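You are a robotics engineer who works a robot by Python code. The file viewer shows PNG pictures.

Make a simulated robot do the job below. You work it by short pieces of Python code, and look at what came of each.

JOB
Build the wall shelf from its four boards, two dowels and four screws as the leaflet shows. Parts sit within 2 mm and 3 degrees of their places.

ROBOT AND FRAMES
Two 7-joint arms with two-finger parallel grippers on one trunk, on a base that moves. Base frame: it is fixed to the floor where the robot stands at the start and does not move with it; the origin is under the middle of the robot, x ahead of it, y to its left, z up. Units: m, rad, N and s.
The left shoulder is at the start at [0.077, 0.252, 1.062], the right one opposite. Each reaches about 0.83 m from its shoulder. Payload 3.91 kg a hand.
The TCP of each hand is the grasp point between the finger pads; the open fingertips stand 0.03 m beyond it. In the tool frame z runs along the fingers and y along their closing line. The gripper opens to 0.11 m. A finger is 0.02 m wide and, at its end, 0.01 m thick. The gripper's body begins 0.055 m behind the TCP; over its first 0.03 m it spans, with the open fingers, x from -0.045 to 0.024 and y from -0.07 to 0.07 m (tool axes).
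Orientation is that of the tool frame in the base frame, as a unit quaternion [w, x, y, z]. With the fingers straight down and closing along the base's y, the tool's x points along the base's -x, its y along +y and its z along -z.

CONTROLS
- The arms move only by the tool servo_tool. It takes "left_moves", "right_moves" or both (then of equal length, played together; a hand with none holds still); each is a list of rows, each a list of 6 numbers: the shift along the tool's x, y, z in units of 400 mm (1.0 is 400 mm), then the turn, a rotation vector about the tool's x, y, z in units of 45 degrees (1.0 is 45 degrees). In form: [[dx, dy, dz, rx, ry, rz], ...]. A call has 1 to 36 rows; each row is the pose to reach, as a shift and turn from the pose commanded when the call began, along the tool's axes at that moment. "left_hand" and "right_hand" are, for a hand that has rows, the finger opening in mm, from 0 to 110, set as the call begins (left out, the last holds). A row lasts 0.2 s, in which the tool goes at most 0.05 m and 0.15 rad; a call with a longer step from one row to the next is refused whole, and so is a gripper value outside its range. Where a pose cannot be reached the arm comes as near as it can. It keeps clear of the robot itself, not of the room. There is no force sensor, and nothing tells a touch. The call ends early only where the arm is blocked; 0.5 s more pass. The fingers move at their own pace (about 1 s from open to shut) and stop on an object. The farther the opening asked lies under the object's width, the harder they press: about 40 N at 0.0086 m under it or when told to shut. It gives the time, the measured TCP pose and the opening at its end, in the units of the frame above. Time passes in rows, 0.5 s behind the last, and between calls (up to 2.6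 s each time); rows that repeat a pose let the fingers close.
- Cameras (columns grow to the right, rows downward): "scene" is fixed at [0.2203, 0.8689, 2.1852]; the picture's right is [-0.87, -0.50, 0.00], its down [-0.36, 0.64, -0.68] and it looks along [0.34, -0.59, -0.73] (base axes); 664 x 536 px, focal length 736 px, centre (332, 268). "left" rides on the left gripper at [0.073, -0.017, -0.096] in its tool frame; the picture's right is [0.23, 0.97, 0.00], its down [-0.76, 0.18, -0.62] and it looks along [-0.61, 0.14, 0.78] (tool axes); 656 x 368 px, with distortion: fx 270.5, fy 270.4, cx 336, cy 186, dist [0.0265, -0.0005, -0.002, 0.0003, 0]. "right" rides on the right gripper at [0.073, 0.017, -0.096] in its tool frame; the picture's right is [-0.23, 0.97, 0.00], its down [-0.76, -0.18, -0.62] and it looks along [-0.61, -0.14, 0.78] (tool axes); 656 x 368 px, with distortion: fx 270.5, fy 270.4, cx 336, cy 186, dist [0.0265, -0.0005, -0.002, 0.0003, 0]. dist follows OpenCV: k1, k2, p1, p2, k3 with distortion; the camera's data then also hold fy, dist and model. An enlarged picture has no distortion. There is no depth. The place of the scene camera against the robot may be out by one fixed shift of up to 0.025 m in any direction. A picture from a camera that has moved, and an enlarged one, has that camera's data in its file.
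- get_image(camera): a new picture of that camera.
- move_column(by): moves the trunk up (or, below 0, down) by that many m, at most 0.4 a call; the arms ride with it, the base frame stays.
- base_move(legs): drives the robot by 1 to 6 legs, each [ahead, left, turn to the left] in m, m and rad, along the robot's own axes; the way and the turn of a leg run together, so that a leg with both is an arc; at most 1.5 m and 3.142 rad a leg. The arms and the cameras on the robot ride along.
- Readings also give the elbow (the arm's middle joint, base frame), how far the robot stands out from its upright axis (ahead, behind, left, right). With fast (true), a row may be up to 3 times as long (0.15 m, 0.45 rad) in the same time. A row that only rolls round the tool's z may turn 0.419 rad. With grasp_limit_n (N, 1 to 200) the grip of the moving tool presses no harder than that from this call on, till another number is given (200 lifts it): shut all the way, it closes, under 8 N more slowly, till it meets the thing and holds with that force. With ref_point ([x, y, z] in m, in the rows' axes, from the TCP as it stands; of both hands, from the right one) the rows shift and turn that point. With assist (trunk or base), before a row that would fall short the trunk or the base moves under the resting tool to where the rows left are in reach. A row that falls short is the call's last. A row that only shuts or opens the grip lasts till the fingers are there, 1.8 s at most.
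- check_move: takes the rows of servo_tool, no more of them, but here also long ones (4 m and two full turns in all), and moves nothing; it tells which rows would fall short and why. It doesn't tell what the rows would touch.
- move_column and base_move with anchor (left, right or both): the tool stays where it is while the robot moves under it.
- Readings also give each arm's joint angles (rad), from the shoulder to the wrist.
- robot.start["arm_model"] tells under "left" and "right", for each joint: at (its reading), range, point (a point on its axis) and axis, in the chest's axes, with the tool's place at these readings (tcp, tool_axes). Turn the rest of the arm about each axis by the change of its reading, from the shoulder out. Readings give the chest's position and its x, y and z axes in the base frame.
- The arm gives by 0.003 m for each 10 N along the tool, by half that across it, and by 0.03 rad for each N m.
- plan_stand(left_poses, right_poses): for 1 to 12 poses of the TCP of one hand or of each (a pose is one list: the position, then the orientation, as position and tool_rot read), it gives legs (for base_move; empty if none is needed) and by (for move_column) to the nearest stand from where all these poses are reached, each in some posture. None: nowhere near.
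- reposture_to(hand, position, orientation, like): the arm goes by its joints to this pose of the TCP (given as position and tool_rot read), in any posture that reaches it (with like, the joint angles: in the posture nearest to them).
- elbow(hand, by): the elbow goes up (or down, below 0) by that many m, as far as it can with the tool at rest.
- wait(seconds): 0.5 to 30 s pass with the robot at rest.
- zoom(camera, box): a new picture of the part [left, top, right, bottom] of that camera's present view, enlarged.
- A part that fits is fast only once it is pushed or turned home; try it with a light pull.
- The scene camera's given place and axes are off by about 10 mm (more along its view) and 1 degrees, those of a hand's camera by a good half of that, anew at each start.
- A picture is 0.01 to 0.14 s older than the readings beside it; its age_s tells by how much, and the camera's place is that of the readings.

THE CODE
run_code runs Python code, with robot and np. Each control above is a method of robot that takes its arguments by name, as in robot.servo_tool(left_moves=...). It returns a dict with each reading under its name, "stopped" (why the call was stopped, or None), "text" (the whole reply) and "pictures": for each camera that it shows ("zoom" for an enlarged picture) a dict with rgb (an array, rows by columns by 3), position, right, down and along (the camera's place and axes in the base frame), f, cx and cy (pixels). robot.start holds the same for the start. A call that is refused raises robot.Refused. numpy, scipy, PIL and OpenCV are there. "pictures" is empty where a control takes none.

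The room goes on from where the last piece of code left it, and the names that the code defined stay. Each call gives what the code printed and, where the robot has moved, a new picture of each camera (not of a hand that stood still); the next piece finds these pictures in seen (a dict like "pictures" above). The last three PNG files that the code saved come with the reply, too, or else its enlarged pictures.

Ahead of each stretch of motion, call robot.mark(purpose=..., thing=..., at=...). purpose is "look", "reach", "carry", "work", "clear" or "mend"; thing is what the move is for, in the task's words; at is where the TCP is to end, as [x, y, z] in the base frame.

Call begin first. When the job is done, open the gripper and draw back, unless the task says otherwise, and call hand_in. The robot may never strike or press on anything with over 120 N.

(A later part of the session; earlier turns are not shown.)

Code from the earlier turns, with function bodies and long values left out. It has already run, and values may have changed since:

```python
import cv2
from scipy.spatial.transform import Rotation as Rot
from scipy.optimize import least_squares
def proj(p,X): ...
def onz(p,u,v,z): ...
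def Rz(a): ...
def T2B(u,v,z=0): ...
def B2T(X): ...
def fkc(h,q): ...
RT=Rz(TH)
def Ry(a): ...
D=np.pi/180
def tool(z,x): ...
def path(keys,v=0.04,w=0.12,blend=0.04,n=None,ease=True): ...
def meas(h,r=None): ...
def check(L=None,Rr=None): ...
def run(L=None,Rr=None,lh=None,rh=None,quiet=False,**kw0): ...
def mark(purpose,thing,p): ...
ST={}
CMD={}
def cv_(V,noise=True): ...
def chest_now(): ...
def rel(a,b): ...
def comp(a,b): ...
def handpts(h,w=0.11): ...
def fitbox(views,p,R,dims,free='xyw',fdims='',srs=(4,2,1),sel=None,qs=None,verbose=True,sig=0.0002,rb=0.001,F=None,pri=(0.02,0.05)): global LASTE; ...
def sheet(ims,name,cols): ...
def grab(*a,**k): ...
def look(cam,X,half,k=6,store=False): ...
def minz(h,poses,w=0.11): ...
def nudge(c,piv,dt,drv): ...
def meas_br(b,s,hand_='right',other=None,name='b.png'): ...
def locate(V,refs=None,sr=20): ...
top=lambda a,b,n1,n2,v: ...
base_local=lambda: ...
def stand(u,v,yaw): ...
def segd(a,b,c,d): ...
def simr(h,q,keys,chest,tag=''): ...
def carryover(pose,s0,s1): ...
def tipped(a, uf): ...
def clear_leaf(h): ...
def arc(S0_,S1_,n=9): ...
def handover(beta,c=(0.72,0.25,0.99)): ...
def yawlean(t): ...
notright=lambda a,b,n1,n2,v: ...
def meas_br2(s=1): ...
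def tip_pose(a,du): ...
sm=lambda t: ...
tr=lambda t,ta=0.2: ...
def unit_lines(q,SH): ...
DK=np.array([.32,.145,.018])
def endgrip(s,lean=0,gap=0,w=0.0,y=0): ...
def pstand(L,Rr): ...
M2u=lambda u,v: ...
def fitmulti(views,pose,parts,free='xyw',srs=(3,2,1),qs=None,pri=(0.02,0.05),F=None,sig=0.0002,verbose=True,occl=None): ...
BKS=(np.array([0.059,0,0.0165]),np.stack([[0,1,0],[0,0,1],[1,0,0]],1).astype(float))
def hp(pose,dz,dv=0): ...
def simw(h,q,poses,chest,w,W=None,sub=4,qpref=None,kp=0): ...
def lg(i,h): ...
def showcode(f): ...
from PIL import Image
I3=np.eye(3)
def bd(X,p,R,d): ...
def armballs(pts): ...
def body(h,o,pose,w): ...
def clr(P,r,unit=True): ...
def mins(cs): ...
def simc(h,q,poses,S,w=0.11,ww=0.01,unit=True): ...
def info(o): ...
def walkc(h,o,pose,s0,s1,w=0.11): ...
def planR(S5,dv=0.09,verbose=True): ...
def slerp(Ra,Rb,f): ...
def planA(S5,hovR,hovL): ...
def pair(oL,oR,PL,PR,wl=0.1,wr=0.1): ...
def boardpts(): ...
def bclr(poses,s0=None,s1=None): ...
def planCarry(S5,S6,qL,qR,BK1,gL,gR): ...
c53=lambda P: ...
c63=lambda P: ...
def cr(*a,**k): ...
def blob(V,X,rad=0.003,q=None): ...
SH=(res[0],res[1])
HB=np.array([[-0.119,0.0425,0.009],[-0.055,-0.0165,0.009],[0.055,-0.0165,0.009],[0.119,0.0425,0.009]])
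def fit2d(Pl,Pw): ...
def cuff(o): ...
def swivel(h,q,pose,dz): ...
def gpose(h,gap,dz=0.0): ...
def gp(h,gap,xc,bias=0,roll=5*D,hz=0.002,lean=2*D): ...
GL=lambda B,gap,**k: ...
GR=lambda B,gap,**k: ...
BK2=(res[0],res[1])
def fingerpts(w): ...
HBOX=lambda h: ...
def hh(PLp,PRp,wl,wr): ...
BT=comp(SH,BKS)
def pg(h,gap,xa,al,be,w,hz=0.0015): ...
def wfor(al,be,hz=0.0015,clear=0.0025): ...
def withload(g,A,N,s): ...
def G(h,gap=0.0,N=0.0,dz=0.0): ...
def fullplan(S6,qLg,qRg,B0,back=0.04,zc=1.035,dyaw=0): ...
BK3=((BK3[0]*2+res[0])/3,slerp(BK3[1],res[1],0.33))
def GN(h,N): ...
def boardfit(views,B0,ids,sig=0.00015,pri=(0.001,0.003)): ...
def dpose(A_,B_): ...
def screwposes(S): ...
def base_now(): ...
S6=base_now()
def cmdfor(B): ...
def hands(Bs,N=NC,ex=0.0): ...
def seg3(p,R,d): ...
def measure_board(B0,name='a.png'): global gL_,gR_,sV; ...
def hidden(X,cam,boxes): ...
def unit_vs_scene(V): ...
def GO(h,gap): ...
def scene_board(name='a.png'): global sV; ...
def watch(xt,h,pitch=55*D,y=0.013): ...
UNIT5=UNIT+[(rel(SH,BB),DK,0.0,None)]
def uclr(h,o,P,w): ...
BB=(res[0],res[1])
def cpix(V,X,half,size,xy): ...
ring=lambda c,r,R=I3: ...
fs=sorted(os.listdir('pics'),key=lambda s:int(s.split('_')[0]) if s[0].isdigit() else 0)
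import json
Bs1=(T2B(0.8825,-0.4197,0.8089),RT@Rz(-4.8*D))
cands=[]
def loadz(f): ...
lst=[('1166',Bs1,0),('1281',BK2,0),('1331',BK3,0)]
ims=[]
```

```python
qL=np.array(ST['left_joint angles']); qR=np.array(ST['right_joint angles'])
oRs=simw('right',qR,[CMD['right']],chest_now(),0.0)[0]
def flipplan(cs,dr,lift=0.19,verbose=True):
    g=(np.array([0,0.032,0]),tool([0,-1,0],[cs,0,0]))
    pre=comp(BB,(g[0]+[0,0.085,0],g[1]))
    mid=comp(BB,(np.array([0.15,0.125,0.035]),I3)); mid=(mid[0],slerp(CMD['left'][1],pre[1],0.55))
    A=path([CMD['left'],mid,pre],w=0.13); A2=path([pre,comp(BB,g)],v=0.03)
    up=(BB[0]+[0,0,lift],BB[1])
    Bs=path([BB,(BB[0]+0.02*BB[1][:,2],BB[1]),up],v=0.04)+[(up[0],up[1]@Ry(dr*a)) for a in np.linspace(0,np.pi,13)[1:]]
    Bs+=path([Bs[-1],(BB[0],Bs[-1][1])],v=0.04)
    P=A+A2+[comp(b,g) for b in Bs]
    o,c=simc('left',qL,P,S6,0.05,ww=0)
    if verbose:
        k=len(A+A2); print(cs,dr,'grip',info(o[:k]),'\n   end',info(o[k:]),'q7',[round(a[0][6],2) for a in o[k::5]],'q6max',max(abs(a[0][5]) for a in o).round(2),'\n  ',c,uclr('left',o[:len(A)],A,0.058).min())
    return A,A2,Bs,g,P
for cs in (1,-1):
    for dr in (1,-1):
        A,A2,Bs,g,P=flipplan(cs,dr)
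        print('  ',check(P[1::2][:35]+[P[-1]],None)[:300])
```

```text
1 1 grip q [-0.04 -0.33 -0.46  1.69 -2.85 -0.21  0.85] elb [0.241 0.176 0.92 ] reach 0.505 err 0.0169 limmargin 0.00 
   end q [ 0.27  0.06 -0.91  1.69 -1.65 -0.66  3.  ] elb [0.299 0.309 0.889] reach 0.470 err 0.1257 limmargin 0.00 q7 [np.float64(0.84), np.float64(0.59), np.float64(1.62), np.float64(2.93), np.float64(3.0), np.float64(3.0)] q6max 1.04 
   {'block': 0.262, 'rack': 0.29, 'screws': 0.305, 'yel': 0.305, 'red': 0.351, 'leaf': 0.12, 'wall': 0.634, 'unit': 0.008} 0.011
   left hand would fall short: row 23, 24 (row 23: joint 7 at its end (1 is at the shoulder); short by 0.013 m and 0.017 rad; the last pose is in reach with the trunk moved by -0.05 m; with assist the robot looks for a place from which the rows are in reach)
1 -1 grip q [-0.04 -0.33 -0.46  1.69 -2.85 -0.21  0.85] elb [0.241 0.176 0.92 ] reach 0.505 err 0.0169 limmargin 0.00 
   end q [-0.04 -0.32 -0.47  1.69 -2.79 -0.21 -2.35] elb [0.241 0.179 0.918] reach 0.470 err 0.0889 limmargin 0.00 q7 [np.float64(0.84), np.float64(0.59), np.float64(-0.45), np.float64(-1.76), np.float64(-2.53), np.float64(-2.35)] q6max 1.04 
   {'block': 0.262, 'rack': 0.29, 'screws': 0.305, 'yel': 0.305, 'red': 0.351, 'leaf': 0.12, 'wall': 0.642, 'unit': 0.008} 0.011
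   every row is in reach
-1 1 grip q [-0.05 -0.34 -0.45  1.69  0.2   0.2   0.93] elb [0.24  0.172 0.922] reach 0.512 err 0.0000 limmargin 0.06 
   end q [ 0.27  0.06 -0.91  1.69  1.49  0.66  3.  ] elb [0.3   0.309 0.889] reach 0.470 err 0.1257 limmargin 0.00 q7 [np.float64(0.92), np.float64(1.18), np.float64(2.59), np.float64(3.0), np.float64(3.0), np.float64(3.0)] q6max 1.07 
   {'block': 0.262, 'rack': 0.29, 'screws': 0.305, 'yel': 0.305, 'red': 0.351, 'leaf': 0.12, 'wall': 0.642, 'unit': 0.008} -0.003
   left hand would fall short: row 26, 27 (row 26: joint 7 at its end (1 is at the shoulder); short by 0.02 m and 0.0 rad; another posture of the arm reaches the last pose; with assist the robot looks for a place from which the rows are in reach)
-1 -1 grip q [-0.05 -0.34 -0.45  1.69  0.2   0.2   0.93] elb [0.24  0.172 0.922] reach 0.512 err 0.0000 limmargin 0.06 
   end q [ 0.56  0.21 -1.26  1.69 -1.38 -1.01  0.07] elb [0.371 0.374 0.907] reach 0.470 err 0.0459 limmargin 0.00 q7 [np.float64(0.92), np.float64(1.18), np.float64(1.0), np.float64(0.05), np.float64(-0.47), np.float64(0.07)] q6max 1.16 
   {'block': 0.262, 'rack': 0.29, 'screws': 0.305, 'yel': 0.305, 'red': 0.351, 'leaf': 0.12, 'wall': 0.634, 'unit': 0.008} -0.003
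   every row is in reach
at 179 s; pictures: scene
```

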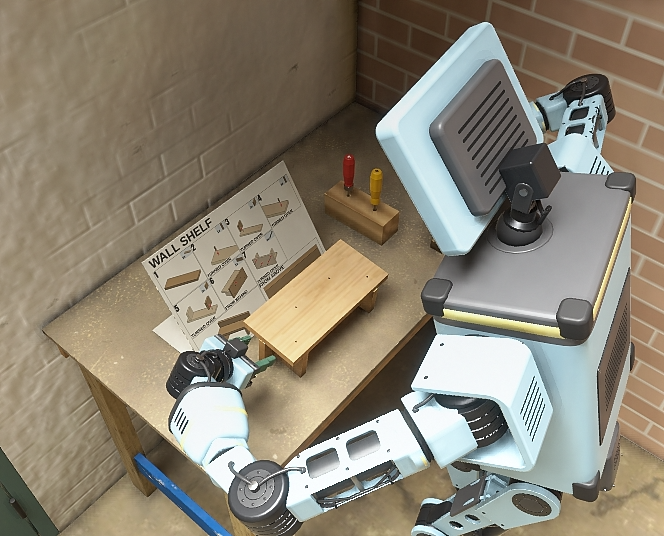

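```python
def handR(yaw,pitch,roll):
    # board frame; yaw 0 = along -y, positive toward -x ; pitch down ; roll 0 = camera underneath
    z=np.array([-np.sin(yaw)*np.cos(pitch),-np.cos(yaw)*np.cos(pitch),-np.sin(pitch)])
    x=np.array([np.sin(yaw)*np.sin(pitch),np.cos(yaw)*np.sin(pitch),-np.cos(pitch)])
    return tool(z,x)@Rz(roll)
print(rel(BB,CMD['left'])[1].round(2)); print(handR(90*D,35*D,0).round(2)); print(handR(0,0,90*D)[:,0],handR(0,0,-90*D)[:,0])
def approach(rs,p1,r1,p2,r2):
    g=(np.array([0,0.032,0]),handR(0,0,rs*90*D))
    K=[CMD['left'],comp(BB,(np.array([0.17,0.10,0.06]),handR(65*D,p1*D,rs*r1*D))),comp(BB,(np.array([0.06,0.125,0.03]),handR(25*D,p2*D,rs*r2*D))),comp(BB,(np.array([0.008,0.112,0.0]),handR(8*D,0,rs*90*D))),comp(BB,g)]
    return path(K,w=0.13),g
for rs in (1,-1):
    for p1,r1,p2,r2 in [(30,30,15,70),(45,40,35,80),(15,30,0,70),(5,60,-10,90),(55,60,45,90),(35,0,25,30)]:
        A,g=approach(rs,p1,r1,p2,r2); o=simw('left',qL,A,chest_now(),0.0)
        print(rs,p1,r1,p2,r2,len(A),info(o),'min|q6|',min(abs(a[0][5]) for a in o).round(2),uclr('left',o,A,0.058).min())
```

```text
[[ 0.57 -0.   -0.82]
 [-0.   -1.    0.  ]
 [-0.82 -0.   -0.57]]
[[ 0.57  0.   -0.82]
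 [ 0.   -1.   -0.  ]
 [-0.82  0.   -0.57]]
[ 1.  0. -0.] [-1.  0. -0.]
1 30 30 15 70 18 q [-0.05 -0.34 -0.47  1.69 -2.86 -0.21  0.84] elb [0.241 0.177 0.92 ] reach 0.500 err 0.0055 limmargin 0.00 min|q6| 0.03 0.01
1 45 40 35 80 19 q [-0.05 -0.34 -0.47  1.69 -2.86 -0.21  0.84] elb [0.241 0.178 0.92 ] reach 0.501 err 0.0588 limmargin 0.00 min|q6| 0.01 0.01
1 15 30 0 70 20 q [ 0.3   0.07 -0.96  1.69 -1.61 -0.71  0.03] elb [0.309 0.321 0.888] reach 0.503 err 0.0000 limmargin 0.33 min|q6| 0.02 0.01
1 5 60 -10 90 23 q [-0.12 -0.4  -0.33  1.69 -0.65  0.25 -1.49] elb [0.228 0.159 0.932] reach 0.505 err 0.0305 limmargin 0.00 min|q6| 0.25 0.01
1 55 60 45 90 21 q [-0.04 -0.33 -0.47  1.69 -2.82 -0.22  0.81] elb [0.241 0.179 0.919] reach 0.504 err 0.1335 limmargin 0.00 min|q6| 0.01 0.01
1 35 0 25 30 21 q [-0.05 -0.34 -0.47  1.69 -2.86 -0.21  0.84] elb [0.241 0.177 0.92 ] reach 0.499 err 0.0160 limmargin 0.00 min|q6| 0.02 0.01
-1 30 30 15 70 24 q [ 0.38  0.12 -1.05  1.69 -1.53 -0.81  3.  ] elb [0.328 0.34  0.891] reach 0.505 err 0.0000 limmargin 0.00 min|q6| 0.09 0.005
-1 45 40 35 80 28 q [-0.12 -0.4  -0.33  1.7  -0.68  0.25  1.67] elb [0.227 0.159 0.932] reach 0.505 err 0.0661 limmargin 0.00 min|q6| 0.23 0.006
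-1 15 30 0 70 23 q [-0.09 -0.4  -0.39  1.69 -0.27  0.21  1.32] elb [0.236 0.159 0.93 ] reach 0.507 err 0.0079 limmargin 0.00 min|q6| 0.05 0.005
-1 5 60 -10 90 24 q [-0.07 -0.38 -0.43  1.69  0.03  0.21  1.06] elb [0.24  0.166 0.926] reach 0.509 err 0.0000 limmargin 0.02 min|q6| 0.19 0.005
-1 55 60 45 90 31 q [-0.12 -0.4  -0.33  1.7  -0.68  0.25  1.67] elb [0.227 0.159 0.932] reach 0.506 err 0.0894 limmargin 0.00 min|q6| 0.19 0.01
-1 35 0 25 30 25 q [ 0.34  0.1  -1.    1.69 -1.57 -0.76  3.  ] elb [0.318 0.331 0.889] reach 0.499 err 0.0001 limmargin 0.00 min|q6| 0.1 0.006
at 179 s; pictures: none, as the robot has not moved
```

```python
ch,cp=chest_now()
def FK(h,q):
    p,R,pts,_=fkc(h,q); return (cp+ch@p,ch@R)
E0=rel(FK('left',qL),CMD['left'])
def ikq(h,q,P): return simw(h,np.array(q,float),[P],(ch,cp),0.0)[-1][0]
gF=(np.array([0,0.032,0]),handR(0,0,90*D))
pre=comp(BB,(np.array([0.012,0.114,0.0]),handR(10*D,0,90*D)))
for dz in (0,0.03,0.06,0.10):
    qg=ikq('left',[0.3,0.07,-0.96,1.69,-1.61,-0.71,0.03],pre)
    if dz: qg=ikq('left',swivel('left',qg,None,dz),pre)
    J=[FK('left',qL+(qg-qL)*t) for t in np.linspace(0,1,17)[1:]]
    o=simw('left',qL,J,(ch,cp),0.0); o2=simw('left',qL,J,(ch,cp),0.01)
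    print(dz,qg.round(2),B2T(cp+ch@fkc('left',qg)[2][3]).round(3)); print('  ',info(o)); print('  ',info(o2)); print('  ',uclr('left',o,J,0.058))
    print('  ',[tuple(B2T(j[0]).round(2)) for j in J[3::4]])
```

```text
0 [ 0.19  0.31 -1.04  1.9  -1.67 -0.65  0.11] [0.254 0.389 0.897]
   q [ 0.26  0.35 -1.11  1.9  -1.61 -0.72  0.11] elb [0.27  0.402 0.899] reach 0.506 err 0.0000 limmargin 0.61
   q [ 0.26  0.35 -1.11  1.9  -1.61 -0.72  0.11] elb [0.271 0.403 0.899] reach 0.506 err 0.0000 limmargin 0.61
   [ 0.003 -0.008 -0.009 -0.006 -0.009 -0.023 -0.022 -0.008 -0.008 -0.007 -0.008 -0.007 -0.007  0.     0.01   0.022]
   [(np.float64(0.74), np.float64(0.23), np.float64(0.87)), (np.float64(0.72), np.float64(0.15), np.float64(0.85)), (np.float64(0.69), np.float64(0.11), np.float64(0.86)), (np.float64(0.65), np.float64(0.13), np.float64(0.89))]
0.03 [ 0.64  0.43 -1.55  1.9  -1.38 -1.11  0.14] [0.366 0.451 0.927]
   q [ 0.73  0.43 -1.66  1.9  -1.33 -1.2   0.16] elb [0.391 0.456 0.937] reach 0.506 err 0.0000 limmargin 0.61
   q [ 0.72  0.43 -1.64  1.9  -1.34 -1.19  0.16] elb [0.388 0.455 0.936] reach 0.506 err 0.0000 limmargin 0.61
   [ 0.006 -0.007 -0.007 -0.007 -0.009 -0.01  -0.027 -0.022 -0.008 -0.009 -0.007 -0.008 -0.008 -0.002  0.009  0.022]
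   [(np.float64(0.76), np.float64(0.25), np.float64(0.88)), (np.float64(0.75), np.float64(0.17), np.float64(0.85)), (np.float64(0.71), np.float64(0.13), np.float64(0.86)), (np.float64(0.65), np.float64(0.13), np.float64(0.89))]
0.06 [ 0.89  0.41 -1.84  1.9  -1.24 -1.35  0.21] [0.431 0.458 0.957]
   q [ 0.92  0.4  -1.87  1.9  -1.23 -1.37  0.22] elb [0.438 0.458 0.96 ] reach 0.506 err 0.0000 limmargin 0.61
   q [ 0.89  0.41 -1.84  1.9  -1.24 -1.35  0.21] elb [0.432 0.458 0.957] reach 0.506 err 0.0000 limmargin 0.61
   [ 0.005 -0.004 -0.009 -0.008 -0.008 -0.014 -0.036 -0.031 -0.015 -0.007 -0.008 -0.008 -0.008  0.     0.01   0.022]
   [(np.float64(0.77), np.float64(0.24), np.float64(0.89)), (np.float64(0.76), np.float64(0.17), np.float64(0.86)), (np.float64(0.72), np.float64(0.13), np.float64(0.87)), (np.float64(0.65), np.float64(0.13), np.float64(0.89))]
0.1 [ 1.14  0.3  -2.13  1.9  -1.08 -1.6   0.32] [0.497 0.443 0.997]
   q [ 1.08  0.34 -2.06  1.9  -1.12 -1.54  0.29] elb [0.481 0.449 0.986] reach 0.506 err 0.0000 limmargin 0.47
   q [ 1.05  0.35 -2.03  1.9  -1.14 -1.51  0.27] elb [0.474 0.451 0.981] reach 0.506 err 0.0000 limmargin 0.50
   [ 0.004 -0.003 -0.008 -0.009 -0.008 -0.024 -0.041 -0.04  -0.024 -0.008 -0.008 -0.008 -0.006  0.002  0.011  0.022]
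   [(np.float64(0.78), np.float64(0.23), np.float64(0.89)), (np.float64(0.77), np.float64(0.16), np.float64(0.87)), (np.float64(0.72), np.float64(0.12), np.float64(0.88)), (np.float64(0.65), np.float64(0.13), np.float64(0.89))]
at 179 s; pictures: none, as the robot has not moved
```

```python
from scipy.optimize import minimize
qg=ikq('left',[0.89,0.41,-1.84,1.9,-1.24,-1.35,0.21],pre)
UB=[(comp(SH,l),d) for l,d,_,_ in UNIT5]
HP=handpts('left',0.058)
def jpath(q0,q1,x,n):
    t=np.linspace(0,1,n+1)[1:,None]; return q0+(q1-q0)*t+np.sin(np.pi*t)*x[:7]+np.sin(2*np.pi*t)*x[7:]
def resid(x):
    out=[0.02*x]
    for q in jpath(qL,qg,x,14)[:-1]:
        p,R=FK('left',q); X=HP@R.T+p
        d=min(bd(X,b[0],b[1],dm).min() for b,dm in UB); T=X@RT
        out.append([max(0.024-d,0)*3,max(0.83-T[:,2].min(),0)*3])
        # stay outside the board's near-left corner or above it
        l=(p-BB[0])@BB[1]; out.append([max(0.0,min(0.115-l[1],0.21-l[0],0.07-l[2]))*3])
    return np.concatenate(out)
x0=np.zeros(14); x0[1]=0.3; x0[3]=0.4
s=least_squares(resid,x0,max_nfev=60); xs=s.x; print(xs.round(2),s.cost)
tt=lambda n:(1-np.cos(np.linspace(0,np.pi,n+1)[1:]))/2*0.5+np.linspace(0,1,n+1)[1:]*0.5
def jp(q0,q1,x,ts):
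    t=np.array(ts)[:,None]; return q0+(q1-q0)*t+np.sin(np.pi*t)*x[:7]+np.sin(2*np.pi*t)*x[7:]
for n in range(12,30):
    A=[comp(FK('left',q),(E0[0]*(1-t),slerp(E0[1],I3,t))) for q,t in zip(jp(qL,qg,xs,tt(n)),tt(n))]
    st=[(np.linalg.norm(b[0]-a[0]),Rot.from_matrix(b[1]@a[1].T).magnitude()) for a,b in zip([CMD['left']]+A,A)]
    if max(s_[0] for s_ in st)<0.047 and max(s_[1] for s_ in st)<0.145: break
o,c=simc('left',qL,A,S6,0.058,ww=0.0); print(n,info(o),c); print(uclr('left',o,A,0.058))
for a,p in zip(o,A): print(B2T(p[0]).round(3),a[0].round(2),B2T(a[3][3]).round(2))
print(check(A,None))
```

```text
[ 0.09  0.24 -0.04  0.46 -0.06 -0.   -0.23 -0.01  0.17  0.13 -0.01 -0.07 -0.07 -0.11] 8.06929477688172e-05
26 q [ 0.8   0.44 -1.73  1.9  -1.3  -1.25  0.19] elb [0.405 0.456 0.948] reach 0.507 err 0.0000 limmargin 0.34 {'block': 0.278, 'rack': 0.294, 'screws': 0.31, 'yel': 0.322, 'red': 0.383, 'leaf': 0.125, 'wall': 0.635, 'unit': 0.033}
[0.041 0.045 0.051 0.056 0.06  0.06  0.055 0.044 0.031 0.024 0.024 0.023 0.023 0.019 0.037 0.053 0.06  0.066 0.064 0.055 0.044 0.033 0.025 0.02  0.02  0.022]
[0.749 0.338 0.951] [ 1.37  0.86 -1.35  1.51 -0.92  1.03  1.5 ] [0.44 0.59 1.12]
[0.751 0.344 0.953] [ 1.35  0.89 -1.33  1.56 -0.95  0.97  1.44] [0.43 0.59 1.12]
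[0.753 0.35  0.957] [ 1.33  0.92 -1.31  1.61 -0.99  0.89  1.37] [0.42 0.6  1.12]
[0.754 0.355 0.962] [ 1.31  0.96 -1.28  1.66 -1.02  0.81  1.29] [0.41 0.6  1.12]
[0.754 0.357 0.968] [ 1.28  1.   -1.26  1.72 -1.06  0.72  1.21] [0.39 0.61 1.12]
[0.752 0.355 0.975] [ 1.25  1.02 -1.24  1.78 -1.1   0.63  1.12] [0.38 0.61 1.12]
[0.748 0.346 0.98 ] [ 1.21  1.04 -1.23  1.85 -1.14  0.54  1.04] [0.38 0.61 1.12]
[0.742 0.331 0.984] [ 1.17  1.05 -1.22  1.91 -1.18  0.44  0.98] [0.37 0.61 1.11]
[0.732 0.307 0.985] [ 1.13  1.04 -1.22  1.97 -1.22  0.35  0.92] [0.37 0.61 1.1 ]
[0.719 0.277 0.984] [ 1.09  1.01 -1.24  2.02 -1.28  0.26  0.89] [0.37 0.61 1.09]
[0.703 0.241 0.981] [ 1.07  0.98 -1.29  2.07 -1.35  0.17  0.91] [0.37 0.6  1.08]
[0.684 0.203 0.977] [ 1.13  0.93 -1.44  2.11 -1.52  0.03  1.05] [0.39 0.59 1.08]
[0.662 0.165 0.972] [ 1.27  0.86 -1.7   2.14 -1.31 -0.17  0.86] [0.42 0.58 1.09]
[0.641 0.13  0.966] [ 1.26  0.78 -1.77  2.16 -1.24 -0.27  0.76] [0.44 0.57 1.08]
[0.622 0.1   0.961] [ 1.22  0.71 -1.81  2.17 -1.19 -0.36  0.69] [0.45 0.55 1.06]
[0.608 0.076 0.955] [ 1.18  0.64 -1.83  2.17 -1.16 -0.45  0.63] [0.45 0.53 1.04]
[0.599 0.059 0.949] [ 1.13  0.58 -1.85  2.16 -1.15 -0.53  0.57] [0.46 0.52 1.02]
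[0.597 0.049 0.943] [ 1.08  0.54 -1.85  2.14 -1.15 -0.62  0.52] [0.45 0.5  1.01]
[0.6   0.046 0.936] [ 1.03  0.5  -1.85  2.11 -1.16 -0.71  0.47] [0.45 0.49 0.99]
[0.607 0.049 0.929] [ 0.98  0.48 -1.83  2.08 -1.17 -0.8   0.42] [0.44 0.48 0.98]
[0.616 0.058 0.922] [ 0.94  0.46 -1.82  2.04 -1.19 -0.89  0.37] [0.44 0.47 0.97]
[0.626 0.07  0.915] [ 0.91  0.45 -1.8   2.01 -1.22 -0.97  0.33] [0.43 0.47 0.97]
[0.634 0.085 0.909] [ 0.87  0.45 -1.78  1.98 -1.24 -1.06  0.29] [0.42 0.46 0.96]
[0.641 0.1   0.903] [ 0.84  0.44 -1.76  1.95 -1.26 -1.13  0.25] [0.42 0.46 0.96]
[0.646 0.114 0.898] [ 0.82  0.44 -1.75  1.92 -1.28 -1.2   0.22] [0.41 0.46 0.95]
[0.648 0.127 0.894] [ 0.8   0.44 -1.73  1.9  -1.3  -1.25  0.19] [0.4  0.46 0.95]
every row is in reach
at 179 s; pictures: scene
```

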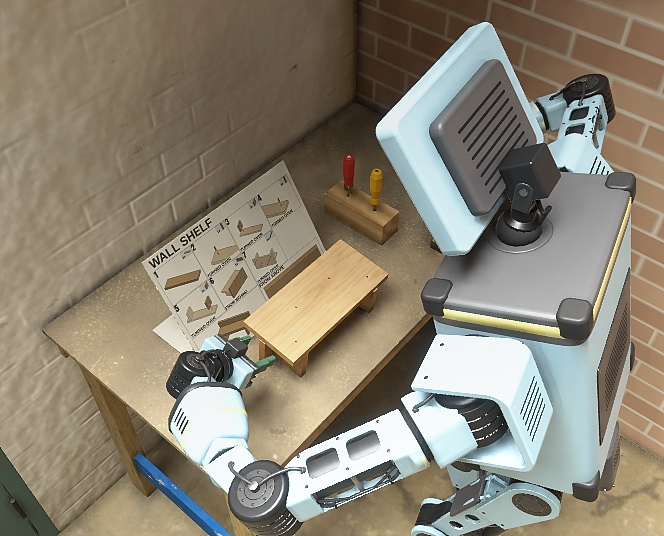

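```python
def flipB(B0,lift=0.185,dr=-1,n=13):
    up=(B0[0]+[0,0,lift]+RT@[0.0,0,0],B0[1])
    Bs=path([B0,(B0[0]+0.02*B0[1][:,2],B0[1]),up],v=0.04)+[(up[0],up[1]@Ry(dr*a)) for a in np.linspace(0,np.pi,n)[1:]]
    return Bs+path([Bs[-1],(B0[0],Bs[-1][1])],v=0.04)
qg0=qg.copy()
for dz in (0,0.05,0.10,0.14,0.18):
    q_=ikq('left',swivel('left',qg0,None,dz),pre) if dz else qg0
    P=path([pre,comp(BB,gF)],v=0.03)+[comp(b,gF) for b in flipB(BB)]
    o=simw('left',q_,P,(ch,cp),0.0); Q=np.array([a[0] for a in o])
    print(dz,q_.round(2),B2T(cp+ch@fkc('left',q_)[2][3]).round(2),'min',Q.min(0).round(2),'max',Q.max(0).round(2),'err',max(a[1] for a in o).round(4),'end',Q[-1].round(2))
```

```text
0 [ 0.89  0.41 -1.84  1.9  -1.24 -1.35  0.21] [0.43 0.46 0.96] min [ 0.89 -0.13 -2.46  1.69 -1.23 -1.97 -2.6 ] max [ 1.94  0.39 -1.49  2.15 -0.18 -1.35  0.21] err 0.0 end [ 1.55 -0.13 -2.46  1.69 -0.39 -1.92 -2.39]
0.05 [ 1.19  0.27 -2.19  1.9  -1.03 -1.66  0.35] [0.51 0.44 1.01] min [ 1.2  -0.38 -2.57  1.69 -1.02 -2.   -2.25] max [ 2.27  0.26 -1.78  2.15  0.24 -1.63  0.36] err 0.0147 end [ 1.63 -0.23 -2.57  1.69 -0.22 -1.96 -2.25]
0.1 [ 1.41  0.07 -2.46  1.9  -0.79 -1.91  0.55] [0.57 0.39 1.06] min [ 1.41 -0.4  -2.57  1.69 -0.77 -2.   -2.25] max [ 2.39  0.11 -2.02  2.15  0.38 -1.81  0.56] err 0.0153 end [ 1.63 -0.23 -2.57  1.69 -0.22 -1.96 -2.25]
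0.14 [ 1.49 -0.05 -2.57  1.9  -0.64 -2.01  0.67] [0.59 0.35 1.08] min [ 1.49 -0.4  -2.57  1.69 -0.63 -2.   -2.25] max [ 2.39  0.04 -2.12  2.15  0.38 -1.88  0.68] err 0.0153 end [ 1.63 -0.23 -2.57  1.69 -0.22 -1.96 -2.25]
0.18 [ 1.5  -0.06 -2.57  1.9  -0.63 -2.01  0.68] [0.59 0.35 1.08] min [ 1.5  -0.4  -2.57  1.69 -0.62 -2.   -2.25] max [ 2.39  0.03 -2.12  2.15  0.38 -1.89  0.69] err 0.0153 end [ 1.63 -0.23 -2.57  1.69 -0.22 -1.96 -2.25]
at 179 s; pictures: none, as the robot has not moved
```

```python
qg=ikq('left',[0.64,0.43,-1.55,1.9,-1.38,-1.11,0.14],pre)
def jp(q0,q1,x,ts):
    t=np.array(ts)[:,None]; return q0+(q1-q0)*t+sum(np.sin((k+1)*np.pi*t)*x[7*k:7*k+7] for k in range(len(x)//7))
def resid(x):
    out=[0.02*x]; ts=np.linspace(0,1,19)[1:]; prev=FK('left',qL)
    for t,q in zip(ts,jp(qL,qg,x,ts)):
        p,R=FK('left',q); X=HP@R.T+p
        d=min(bd(X,b[0],b[1],dm).min() for b,dm in UB); T=X@RT
        need=0.04 if t<0.75 else 0.04-0.085*(t-0.75)
        out.append([max(need-d,0)*4,max(0.825-T[:,2].min(),0)*3])
        out.append(0.6*(p-prev[0])); out.append(0.12*Rot.from_matrix(R@prev[1].T).as_rotvec()); prev=(p,R)
    return np.concatenate(out)
s=least_squares(resid,np.r_[xs,np.zeros(7)],max_nfev=40); xs2=s.x; print(s.cost)
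for n in range(12,34):
    A=[comp(FK('left',q),(E0[0]*(1-t),slerp(E0[1],I3,t))) for q,t in zip(jp(qL,qg,xs2,tt(n)),tt(n))]
    st=[(np.linalg.norm(b[0]-a[0]),Rot.from_matrix(b[1]@a[1].T).magnitude()) for a,b in zip([CMD['left']]+A,A)]
    if max(s_[0] for s_ in st)<0.047 and max(s_[1] for s_ in st)<0.14: break
for ww in (0.0,0.02):
    o,c=simc('left',qL,A,S6,0.058,ww=ww); print(n,info(o))
print(uclr('left',o,A,0.058))
for a,p in zip(o,A): print(B2T(p[0]).round(3),a[0].round(2),B2T(a[3][3]).round(2))
P=path([pre,comp(BB,gF)],v=0.03)+[comp(b,gF) for b in flipB(BB)]
o2=simw('left',o[-1][0],P,(ch,cp),0.0); Q=np.array([a[0] for a in o2]); print(Q.min(0).round(2),Q.max(0).round(2),Q[-1].round(2))
print(check(A+P[2::2][:35-len(A)]+[P[-1]],None))
```

```text
0.0032495257911139114
19 q [ 0.42  0.42 -1.3   1.9  -1.51 -0.89  0.12] elb [0.309 0.428 0.911] reach 0.497 err 0.0000 limmargin 0.31
19 q [ 0.42  0.41 -1.29  1.9  -1.51 -0.88  0.12] elb [0.308 0.427 0.911] reach 0.497 err 0.0000 limmargin 0.31
[0.04  0.041 0.041 0.04  0.04  0.04  0.04  0.04  0.039 0.039 0.04  0.04  0.04  0.038 0.033 0.028 0.024 0.022 0.022]
[0.738 0.333 0.953] [ 1.37  0.88 -1.35  1.56 -0.92  1.02  1.54] [0.43 0.59 1.12]
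[0.726 0.333 0.956] [ 1.34  0.94 -1.34  1.66 -0.95  0.94  1.52] [0.41 0.6  1.12]
[0.71  0.332 0.959] [ 1.3   1.01 -1.33  1.77 -0.97  0.83  1.49] [0.39 0.61 1.12]
[0.693 0.328 0.96 ] [ 1.24  1.07 -1.31  1.88 -0.99  0.72  1.45] [0.37 0.62 1.12]
[0.676 0.321 0.96 ] [ 1.18  1.13 -1.3   1.97 -1.01  0.59  1.39] [0.35 0.62 1.12]
[0.663 0.311 0.957] [ 1.11  1.16 -1.29  2.05 -1.02  0.47  1.31] [0.34 0.62 1.12]
[0.654 0.299 0.952] [ 1.03  1.16 -1.28  2.1  -1.04  0.35  1.2 ] [0.33 0.62 1.11]
[0.648 0.285 0.943] [ 0.93  1.14 -1.24  2.13 -1.05  0.23  1.06] [0.32 0.62 1.1 ]
[0.644 0.269 0.935] [ 0.78  1.1  -1.17  2.15 -1.07  0.11  0.91] [0.31 0.61 1.08]
[0.638 0.251 0.929] [ 0.64  1.04 -1.11  2.17 -1.15 -0.01  0.8 ] [0.3  0.59 1.05]
[0.633 0.232 0.927] [ 0.59  0.98 -1.15  2.19 -1.23 -0.17  0.71] [0.3  0.58 1.03]
[0.628 0.212 0.927] [ 0.57  0.92 -1.21  2.2  -1.24 -0.34  0.56] [0.3  0.57 1.01]
[0.625 0.195 0.925] [ 0.54  0.85 -1.25  2.2  -1.24 -0.47  0.41] [0.3  0.55 0.99]
[0.624 0.18  0.92 ] [ 0.5   0.77 -1.27  2.18 -1.27 -0.58  0.3 ] [0.3  0.53 0.97]
[0.627 0.167 0.914] [ 0.48  0.69 -1.29  2.13 -1.31 -0.66  0.22] [0.3  0.51 0.95]
[0.633 0.156 0.907] [ 0.45  0.61 -1.29  2.07 -1.36 -0.73  0.17] [0.3  0.49 0.94]
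[0.639 0.145 0.901] [ 0.44  0.53 -1.29  2.01 -1.42 -0.79  0.15] [0.3  0.46 0.93]
[0.644 0.135 0.897] [ 0.42  0.47 -1.29  1.95 -1.47 -0.84  0.13] [0.31 0.44 0.92]
[0.648 0.127 0.894] [ 0.42  0.41 -1.29  1.9  -1.51 -0.88  0.12] [0.31 0.43 0.91]
[ 0.42  0.09 -2.14  1.69 -1.5  -1.81 -3.  ] [ 1.57  0.39 -1.09  2.15 -0.53 -0.89  0.1 ] [ 1.3   0.1  -2.14  1.69 -0.76 -1.72 -2.7 ]
every row is in reach
at 179 s; pictures: scene
```

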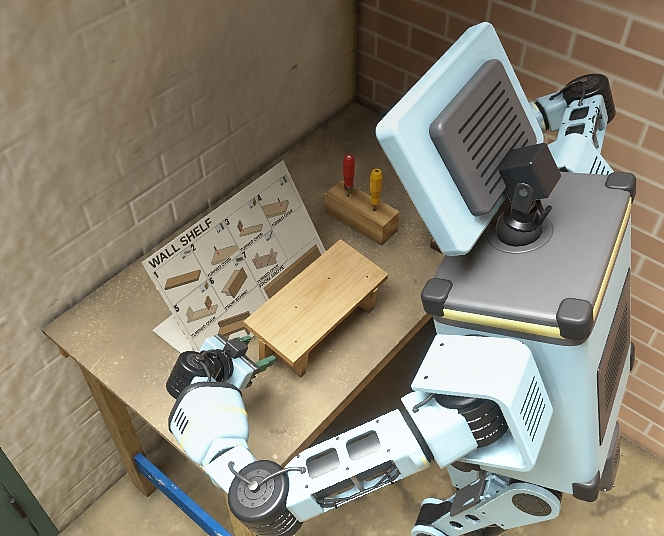

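```python
PL=A[:-1]+path([A[-2],pre,comp(BB,gF)],v=0.028,ease=False,blend=0.02)+[comp(BB,gF)]
o,c=simc('left',qL,PL,S6,0.058,ww=0.0); print(len(PL),info(o),uclr('left',o,PL,0.058)[-8:],minz('left',PL[-6:],0.058))
t=check(PL,None); print(t)
if t.startswith('every'):
    mark('mend','back board',PL[-1][0]); r=run(PL,None)
    print(dpose((meas('left')[0],BB[1]),(comp(BB,gF)[0],BB[1])))
```

```text
23 q [ 0.5   0.19 -1.2   1.69 -1.42 -0.94  0.06] elb [0.357 0.364 0.901] reach 0.497 err 0.0000 limmargin 0.31 [0.028 0.024 0.022 0.02  0.02  0.02  0.01  0.01 ] [0.019 0.013 0.016 0.019 0.021 0.021]
every row is in reach
left T [0.7302 0.1134 0.9049] err mm [ 0.5 -0.7  1.5] deg [-0.2  -0.2  -0.14] w 0.0583 q [0.595, 0.206, -1.306, 1.688, -1.356, -1.047, 0.075] elb [0.383 0.379 0.909]
mm [-0.67 -0.67  1.39] deg [0. 0. 0.]
at 184 s; pictures: scene, left
```

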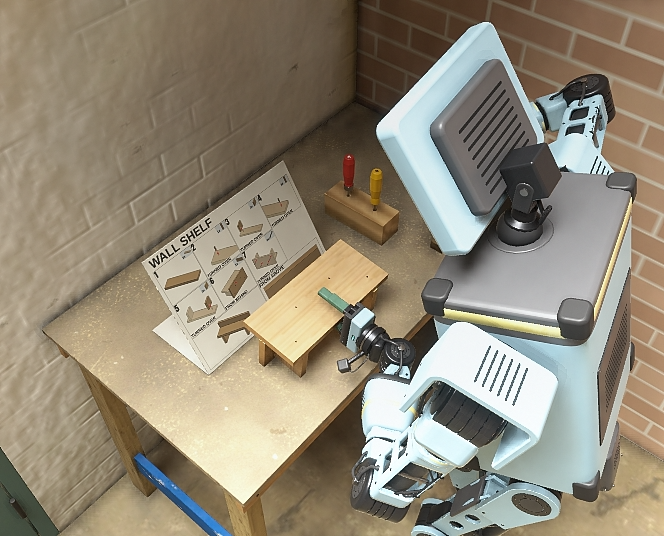

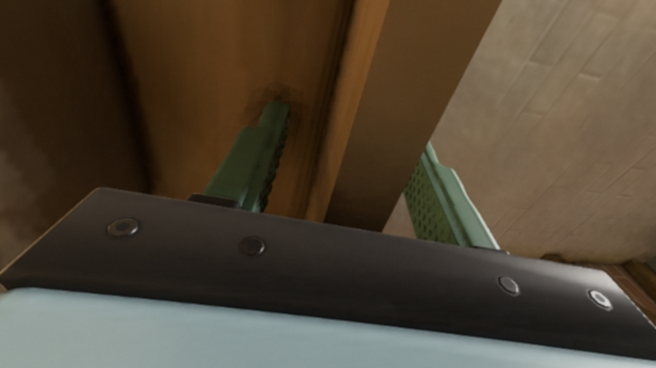

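```python
up=(BB[0]+[0,0,0.185],BB[1])
Bs=[BB]*4+path([BB,(BB[0]+0.02*BB[1][:,2],BB[1]),up],v=0.035)
PL=[comp(b,gF) for b in Bs]
t=check(PL,None); print(t)
if t.startswith('every'):
    mark('mend','back board',PL[-1][0]); r=run(PL,None,lh=0); BC=up
    lV=grab('left',k=6); sV=look('scene',up[0],0.2,k=4)
    res=fitbox([sV],up[0],up[1],DK,free='xyzrpw',rb=0.0,srs=(6,3,1.5),pri=(0.002,0.02)); print(dpose((res[0],res[1]),up))
    X=up[0]+up[1]@np.array([0.055,-0.0165,-0.009])
    sheet([cr(lV,X,0.02,600),cr(sV,up[0],0.19,600,lines=seg3(res[0],res[1],DK))],'a.png',2)
```

```text
every row is in reach
left T [0.7302 0.1144 1.0878] err mm [ 0.5  0.3 -0.6] deg [-0.21 -0.08 -0.13] w 0.0181 q [0.719, 0.136, -1.168, 2.145, -0.922, -1.178, -0.557] elb [0.429 0.37  0.924]
fit [0.7632 0.1141 1.091 ] rv deg [-5.54 -5.31 88.87] dims [320. 145.  18.] n [156] med mm 0.028 moved [ 1.77  0.55 -1.24 -0.44 -1.23 -2.13] sd [0.26 0.28 0.4  0.59 0.85 0.37]
mm [ 0.58 -1.6  -1.44] deg [-0.07  0.04 -0.12]
at 188 s; pictures: scene, left, a.png
```

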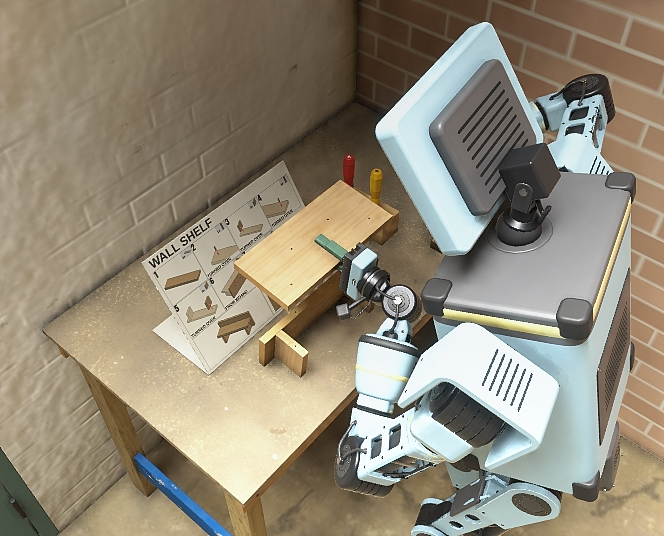

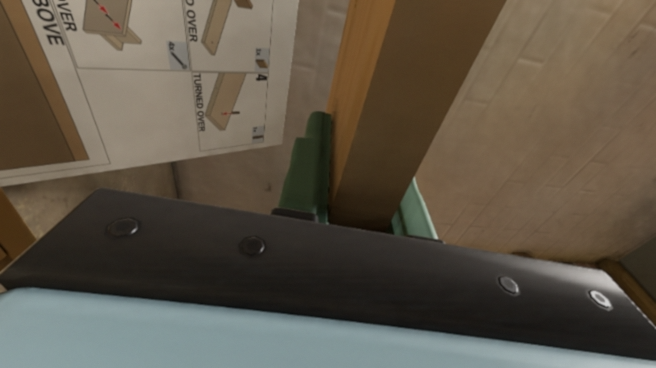

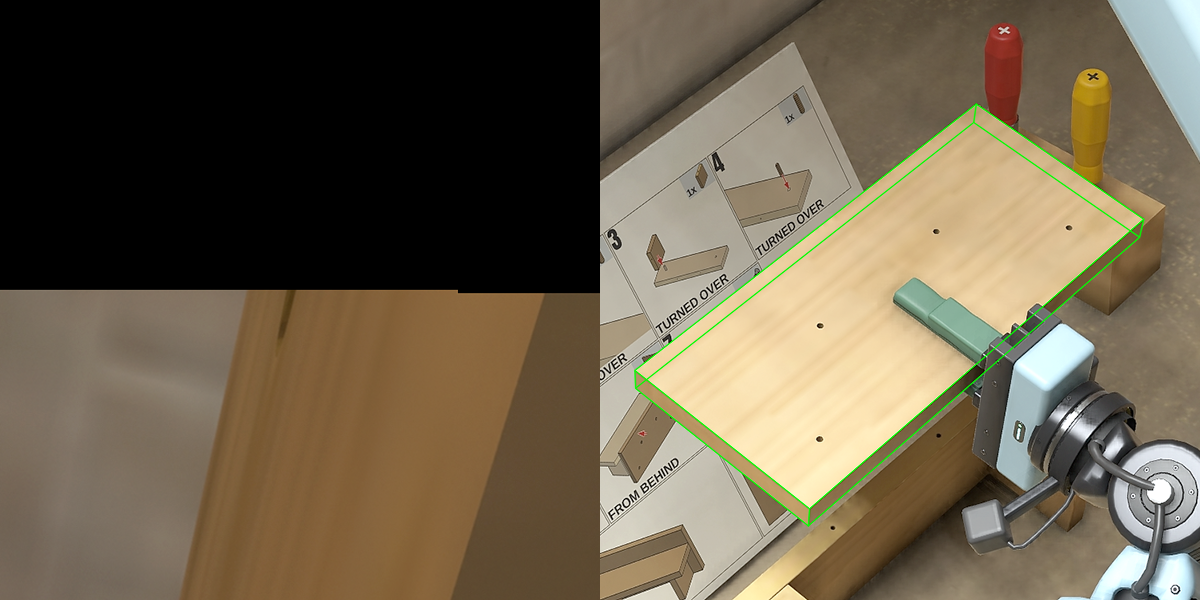

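```python
qL=np.array(ST['left_joint angles']); ch,cp=chest_now()
FL=(np.zeros(3),Ry(np.pi))
gF2=comp(FL,gF)           # hand in the frame of the turned board (holes pattern is the same)
hovB=(BT[0]+0.012*BT[1][:,2],BT[1])
def rollpath(dr,n=27):
    f=tt(n)*0.5+np.linspace(0,1,n+1)[1:]*0.5
    Bs=[(up[0],up[1]@Ry(dr*np.pi*a)) for a in f]
    return Bs
for dr in (-1,1):
    Bs=rollpath(dr); P=[comp(b,gF) for b in Bs]; P+=path([P[-1],comp(hovB,gF2)],v=0.035)
    o=simw('left',qL,P,(ch,cp),0.0); Q=np.array([a[0] for a in o]); print(dr,Q.min(0).round(2),Q.max(0).round(2),'end',Q[-1].round(2),max(a[1] for a in o).round(4),B2T(o[-1][3][3]).round(2))
    print(check(P,None)[:300]); print(bclr(Bs))
```

```text
-1 [ 0.74  0.1  -2.14  1.74 -0.92 -1.82 -3.  ] [ 1.59  0.23 -1.19  2.14 -0.51 -1.2  -0.63] end [ 1.33  0.1  -2.14  1.74 -0.75 -1.73 -2.72] 0.0 [0.56 0.39 1.04]
every row is in reach
{'block': 0.217, 'rack': 0.3, 'screws': 0.303, 'yel': 0.182, 'red': 0.205, 'leaf': 0.076, 'wall': 0.577, 'unit': 0.032}
1 [-0.14 -0.4  -1.15  1.74 -0.97 -1.16 -0.49] [ 0.7   0.12 -0.37  2.14 -0.64  0.2   1.85] end [-0.12 -0.4  -0.37  1.74 -0.64  0.2   1.64] 0.028 [0.23 0.16 0.93]
left hand would fall short: row 33, 34 (row 33: the arm would meet the robot's body; short by 0.01 m and 0.0 rad; another posture of the arm reaches the last pose; with assist the robot looks for a place from which the rows are in reach)
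{'block': 0.217, 'rack': 0.3, 'screws': 0.303, 'yel': 0.182, 'red': 0.205, 'leaf': 0.076, 'wall': 0.577, 'unit': 0.032}
at 188 s; pictures: scene
```

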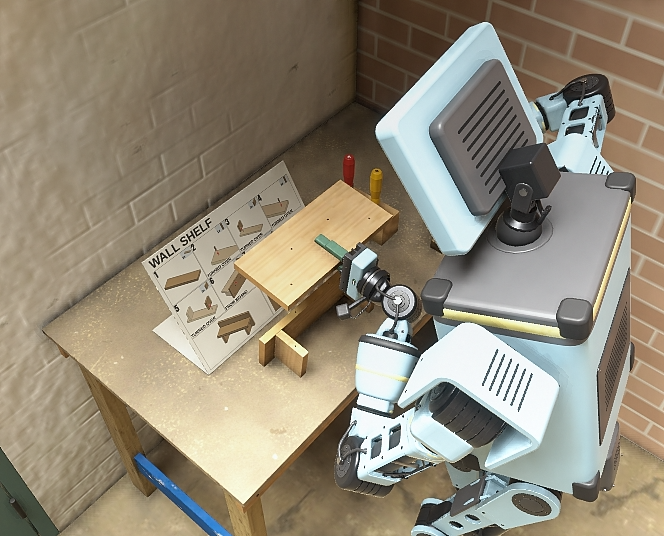

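```python
n=24; f=tt(n)*0.4+np.linspace(0,1,n+1)[1:]*0.6
Bs=[(up[0],up[1]@Ry(-np.pi*a)) for a in f]; P=[comp(b,gF) for b in Bs]
dn=path([P[-1],comp(hovB,gF2)],v=0.035); P+=dn
print(len(P),max(np.diff(np.r_[0,f]))*np.pi)
t=check(P,None); print(t)
if t.startswith('every'):
    mark('mend','back board',P[-1][0]); r=run(P,None); BC=hovB
    sV=look('scene',BT[0]-[0,0,0.03],0.2,k=6)
    res=fitbox([sV],hovB[0],hovB[1],DK,free='xyzrpw',rb=0.0,srs=(6,3,1.5),pri=(0.002,0.02)); Bh=(res[0],res[1]); print(dpose(Bh,BT))
    Image.fromarray(cr(sV,BT[0]-[0,0,0.03],0.19,1000)).save('a.png')
```

```text
31 0.14572576777761614
every row is in reach
left T [0.7285 0.116  0.9155] err mm [0.1 1.2 0.1] deg [ 0.02 -0.06 -0.35] w 0.0181 q [1.325, 0.11, -2.133, 1.738, -0.756, -1.721, -2.724] elb [0.555 0.391 1.037]
fit [0.762 0.113 0.919] rv deg [-5.52 -5.31 88.3 ] dims [320. 145.  18.] n [152] med mm 0.016 moved [ 1.84 -1.08 -0.22 -0.15 -1.18 -8.22] sd [0.22 0.24 0.4  0.63 0.9  0.36]
mm [-1.05 -1.83 11.56] deg [-0.07  0.06 -0.47]
at 194 s; pictures: scene, left, a.png
```

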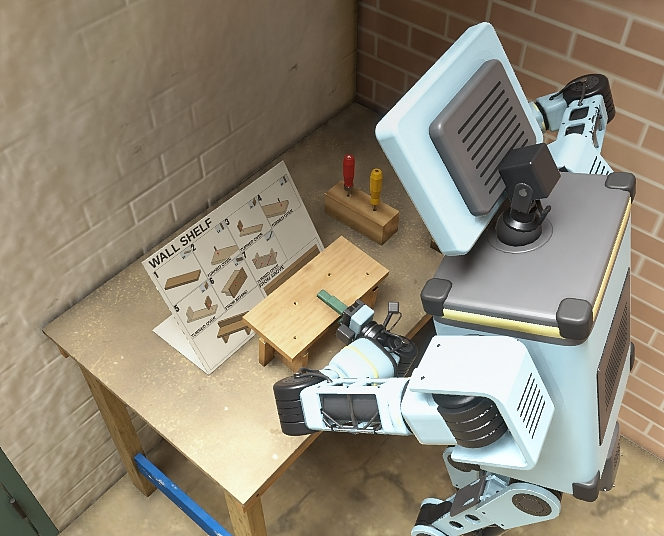

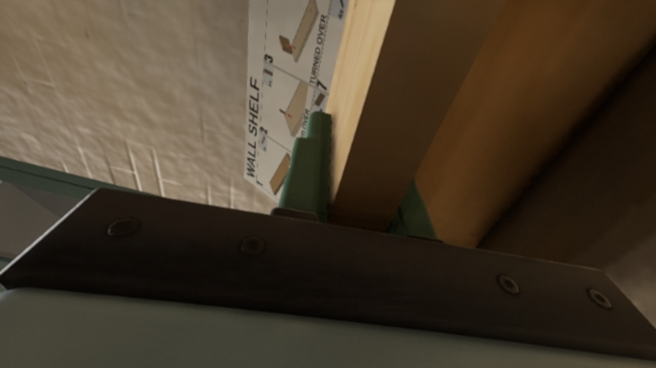

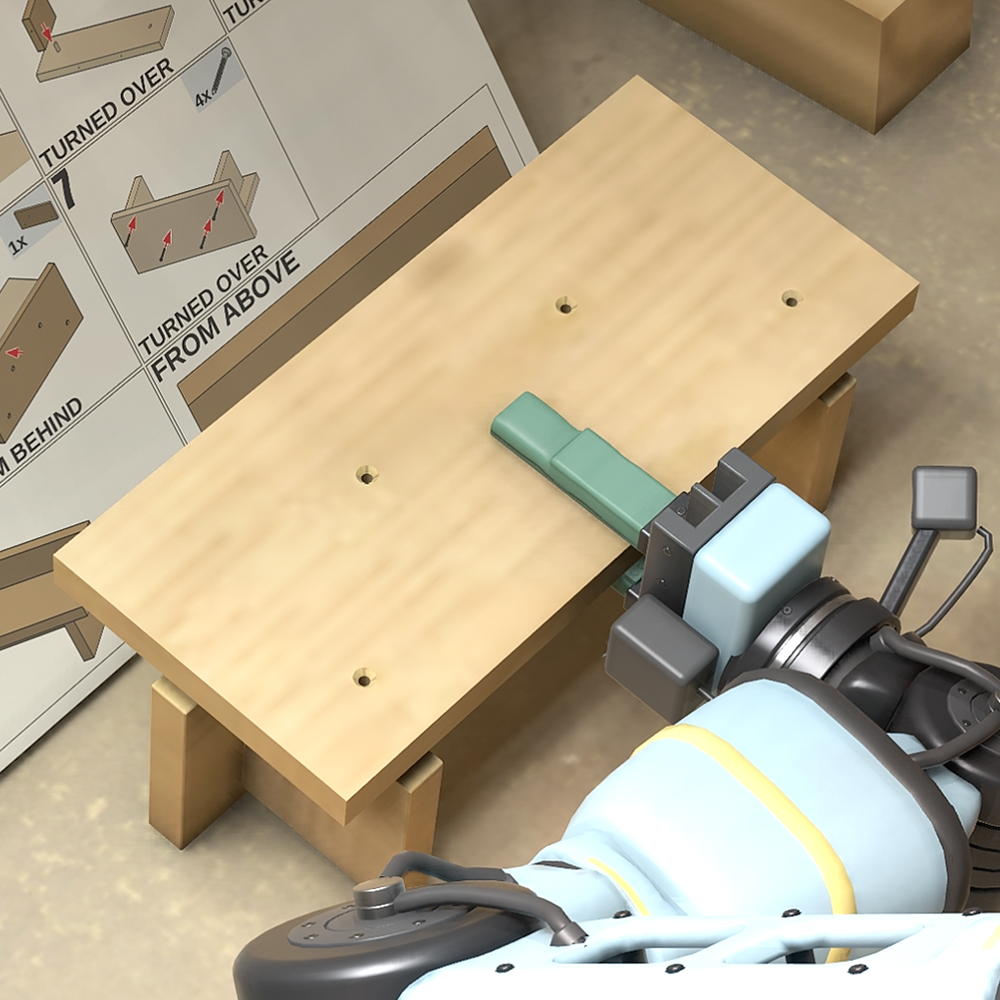

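```python
Bsn=Bh; ru=unit_vs_scene(sV); SHs=(ru[0],ru[1]); BTs=comp(SHs,BKS); print('unit',dpose(BTs,BT))
BTg=(BTs[0]+BTs[1]@[-0.0001,0,0],BTs[1])
def moveboard(Bnow,Bgoal,n=3,**k):
    tgt=comp(Bgoal,rel(Bnow,CMD['left'])); P=path([CMD['left'],tgt],n=n)
    mark('carry','back board',tgt[0]); return run(P,None,**k)
g1=(BTg[0]+0.0012*BTg[1][:,2],BTg[1])
r=moveboard(Bh,g1)
def seeboard(B0,free='xyzrpw',pri=(0.0007,0.01)):
    global sV
    sV=look('scene',BT[0]-[0,0,0.03],0.2,k=6)
    res=fitbox([sV],B0[0],B0[1],DK,free=free,rb=0.0,srs=(3,1.5,1),pri=pri,verbose=False,F=BTg[1]); B=(res[0],res[1]); print('board vs place',dpose(B,BTg)); return B
Bh=seeboard(g1)
```

```text
fit [0.7848 0.1137 0.8507] rv [ -0.99 -96.85  -0.83] n [182] med 0.145 moved [-0.24  0.1  -0.37] sd [0.05 0.05 0.31]
unit mm [0.11 0.24 0.03] deg [ 0.    0.   -0.02]
left T [0.7294 0.1156 0.9048] err mm [ 1.8  0.1 -0.1] deg [-0.03  0.1  -0.34] w 0.0181 q [1.304, 0.106, -2.138, 1.709, -0.763, -1.721, -2.71] elb [0.552 0.388 1.03 ]
board vs place mm [ 0.82 -0.18  1.27] deg [ 0.16 -0.05  0.02]
at 195 s; pictures: scene, left, 2029_zoom.png, 2030_zoom.png, 2031_zoom.png
```

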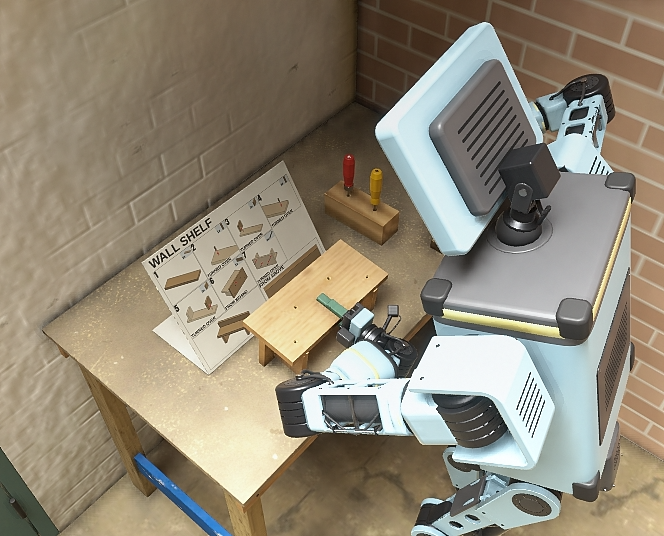

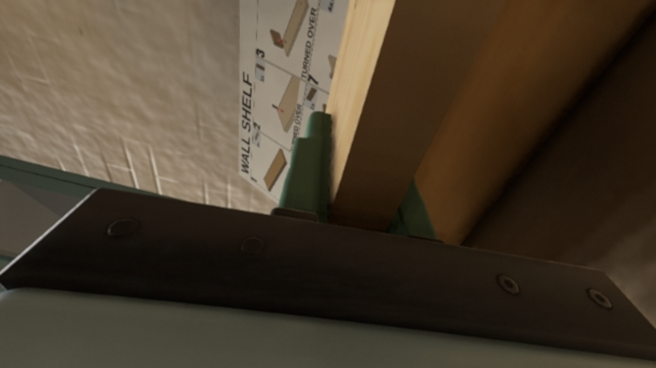

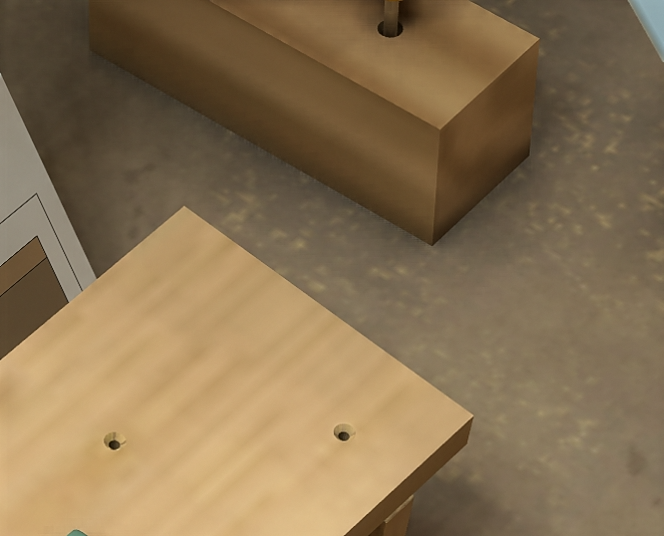

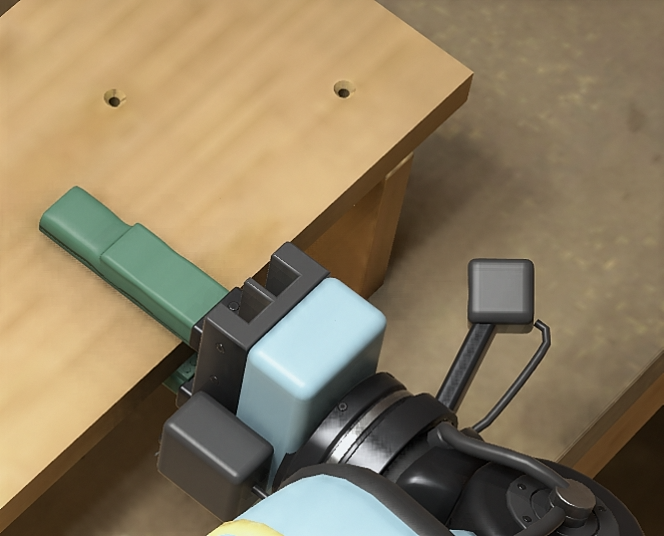

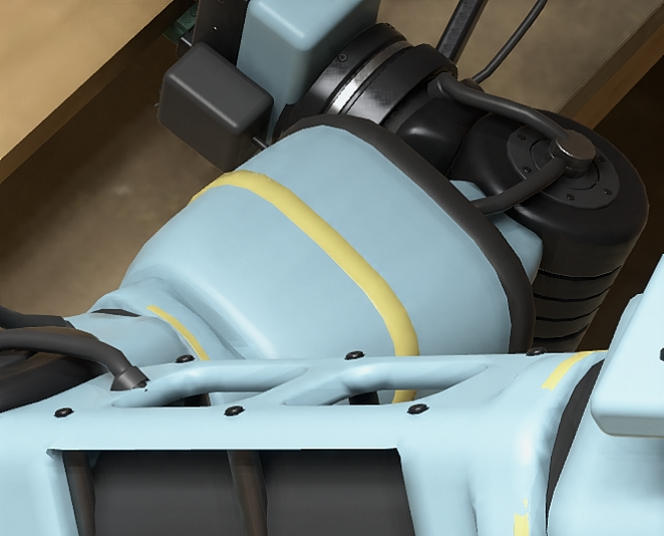

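```python
r=moveboard(Bh,(BTg[0]-0.0007*BTg[1][:,2],BTg[1]),n=2)
Bh=seeboard(BTg); Bh2=seeboard(BTg,free='xyw',pri=(0.02,0.05))
```

```text
left T [0.7299 0.1161 0.9041] err mm [2.2 1.4 1.3] deg [ 0.12 -0.36 -0.26] w 0.0181 q [1.297, 0.101, -2.142, 1.695, -0.773, -1.723, -2.704] elb [0.549 0.39  1.03 ]
board vs place mm [ 0.18  0.75 -0.83] deg [-0.34 -0.03  0.  ]
board vs place mm [ 0.57  1.11 -0.  ] deg [-0.   -0.   -0.02]
at 196 s; pictures: scene, 2053_zoom.png, 2054_zoom.png, 2055_zoom.png
```

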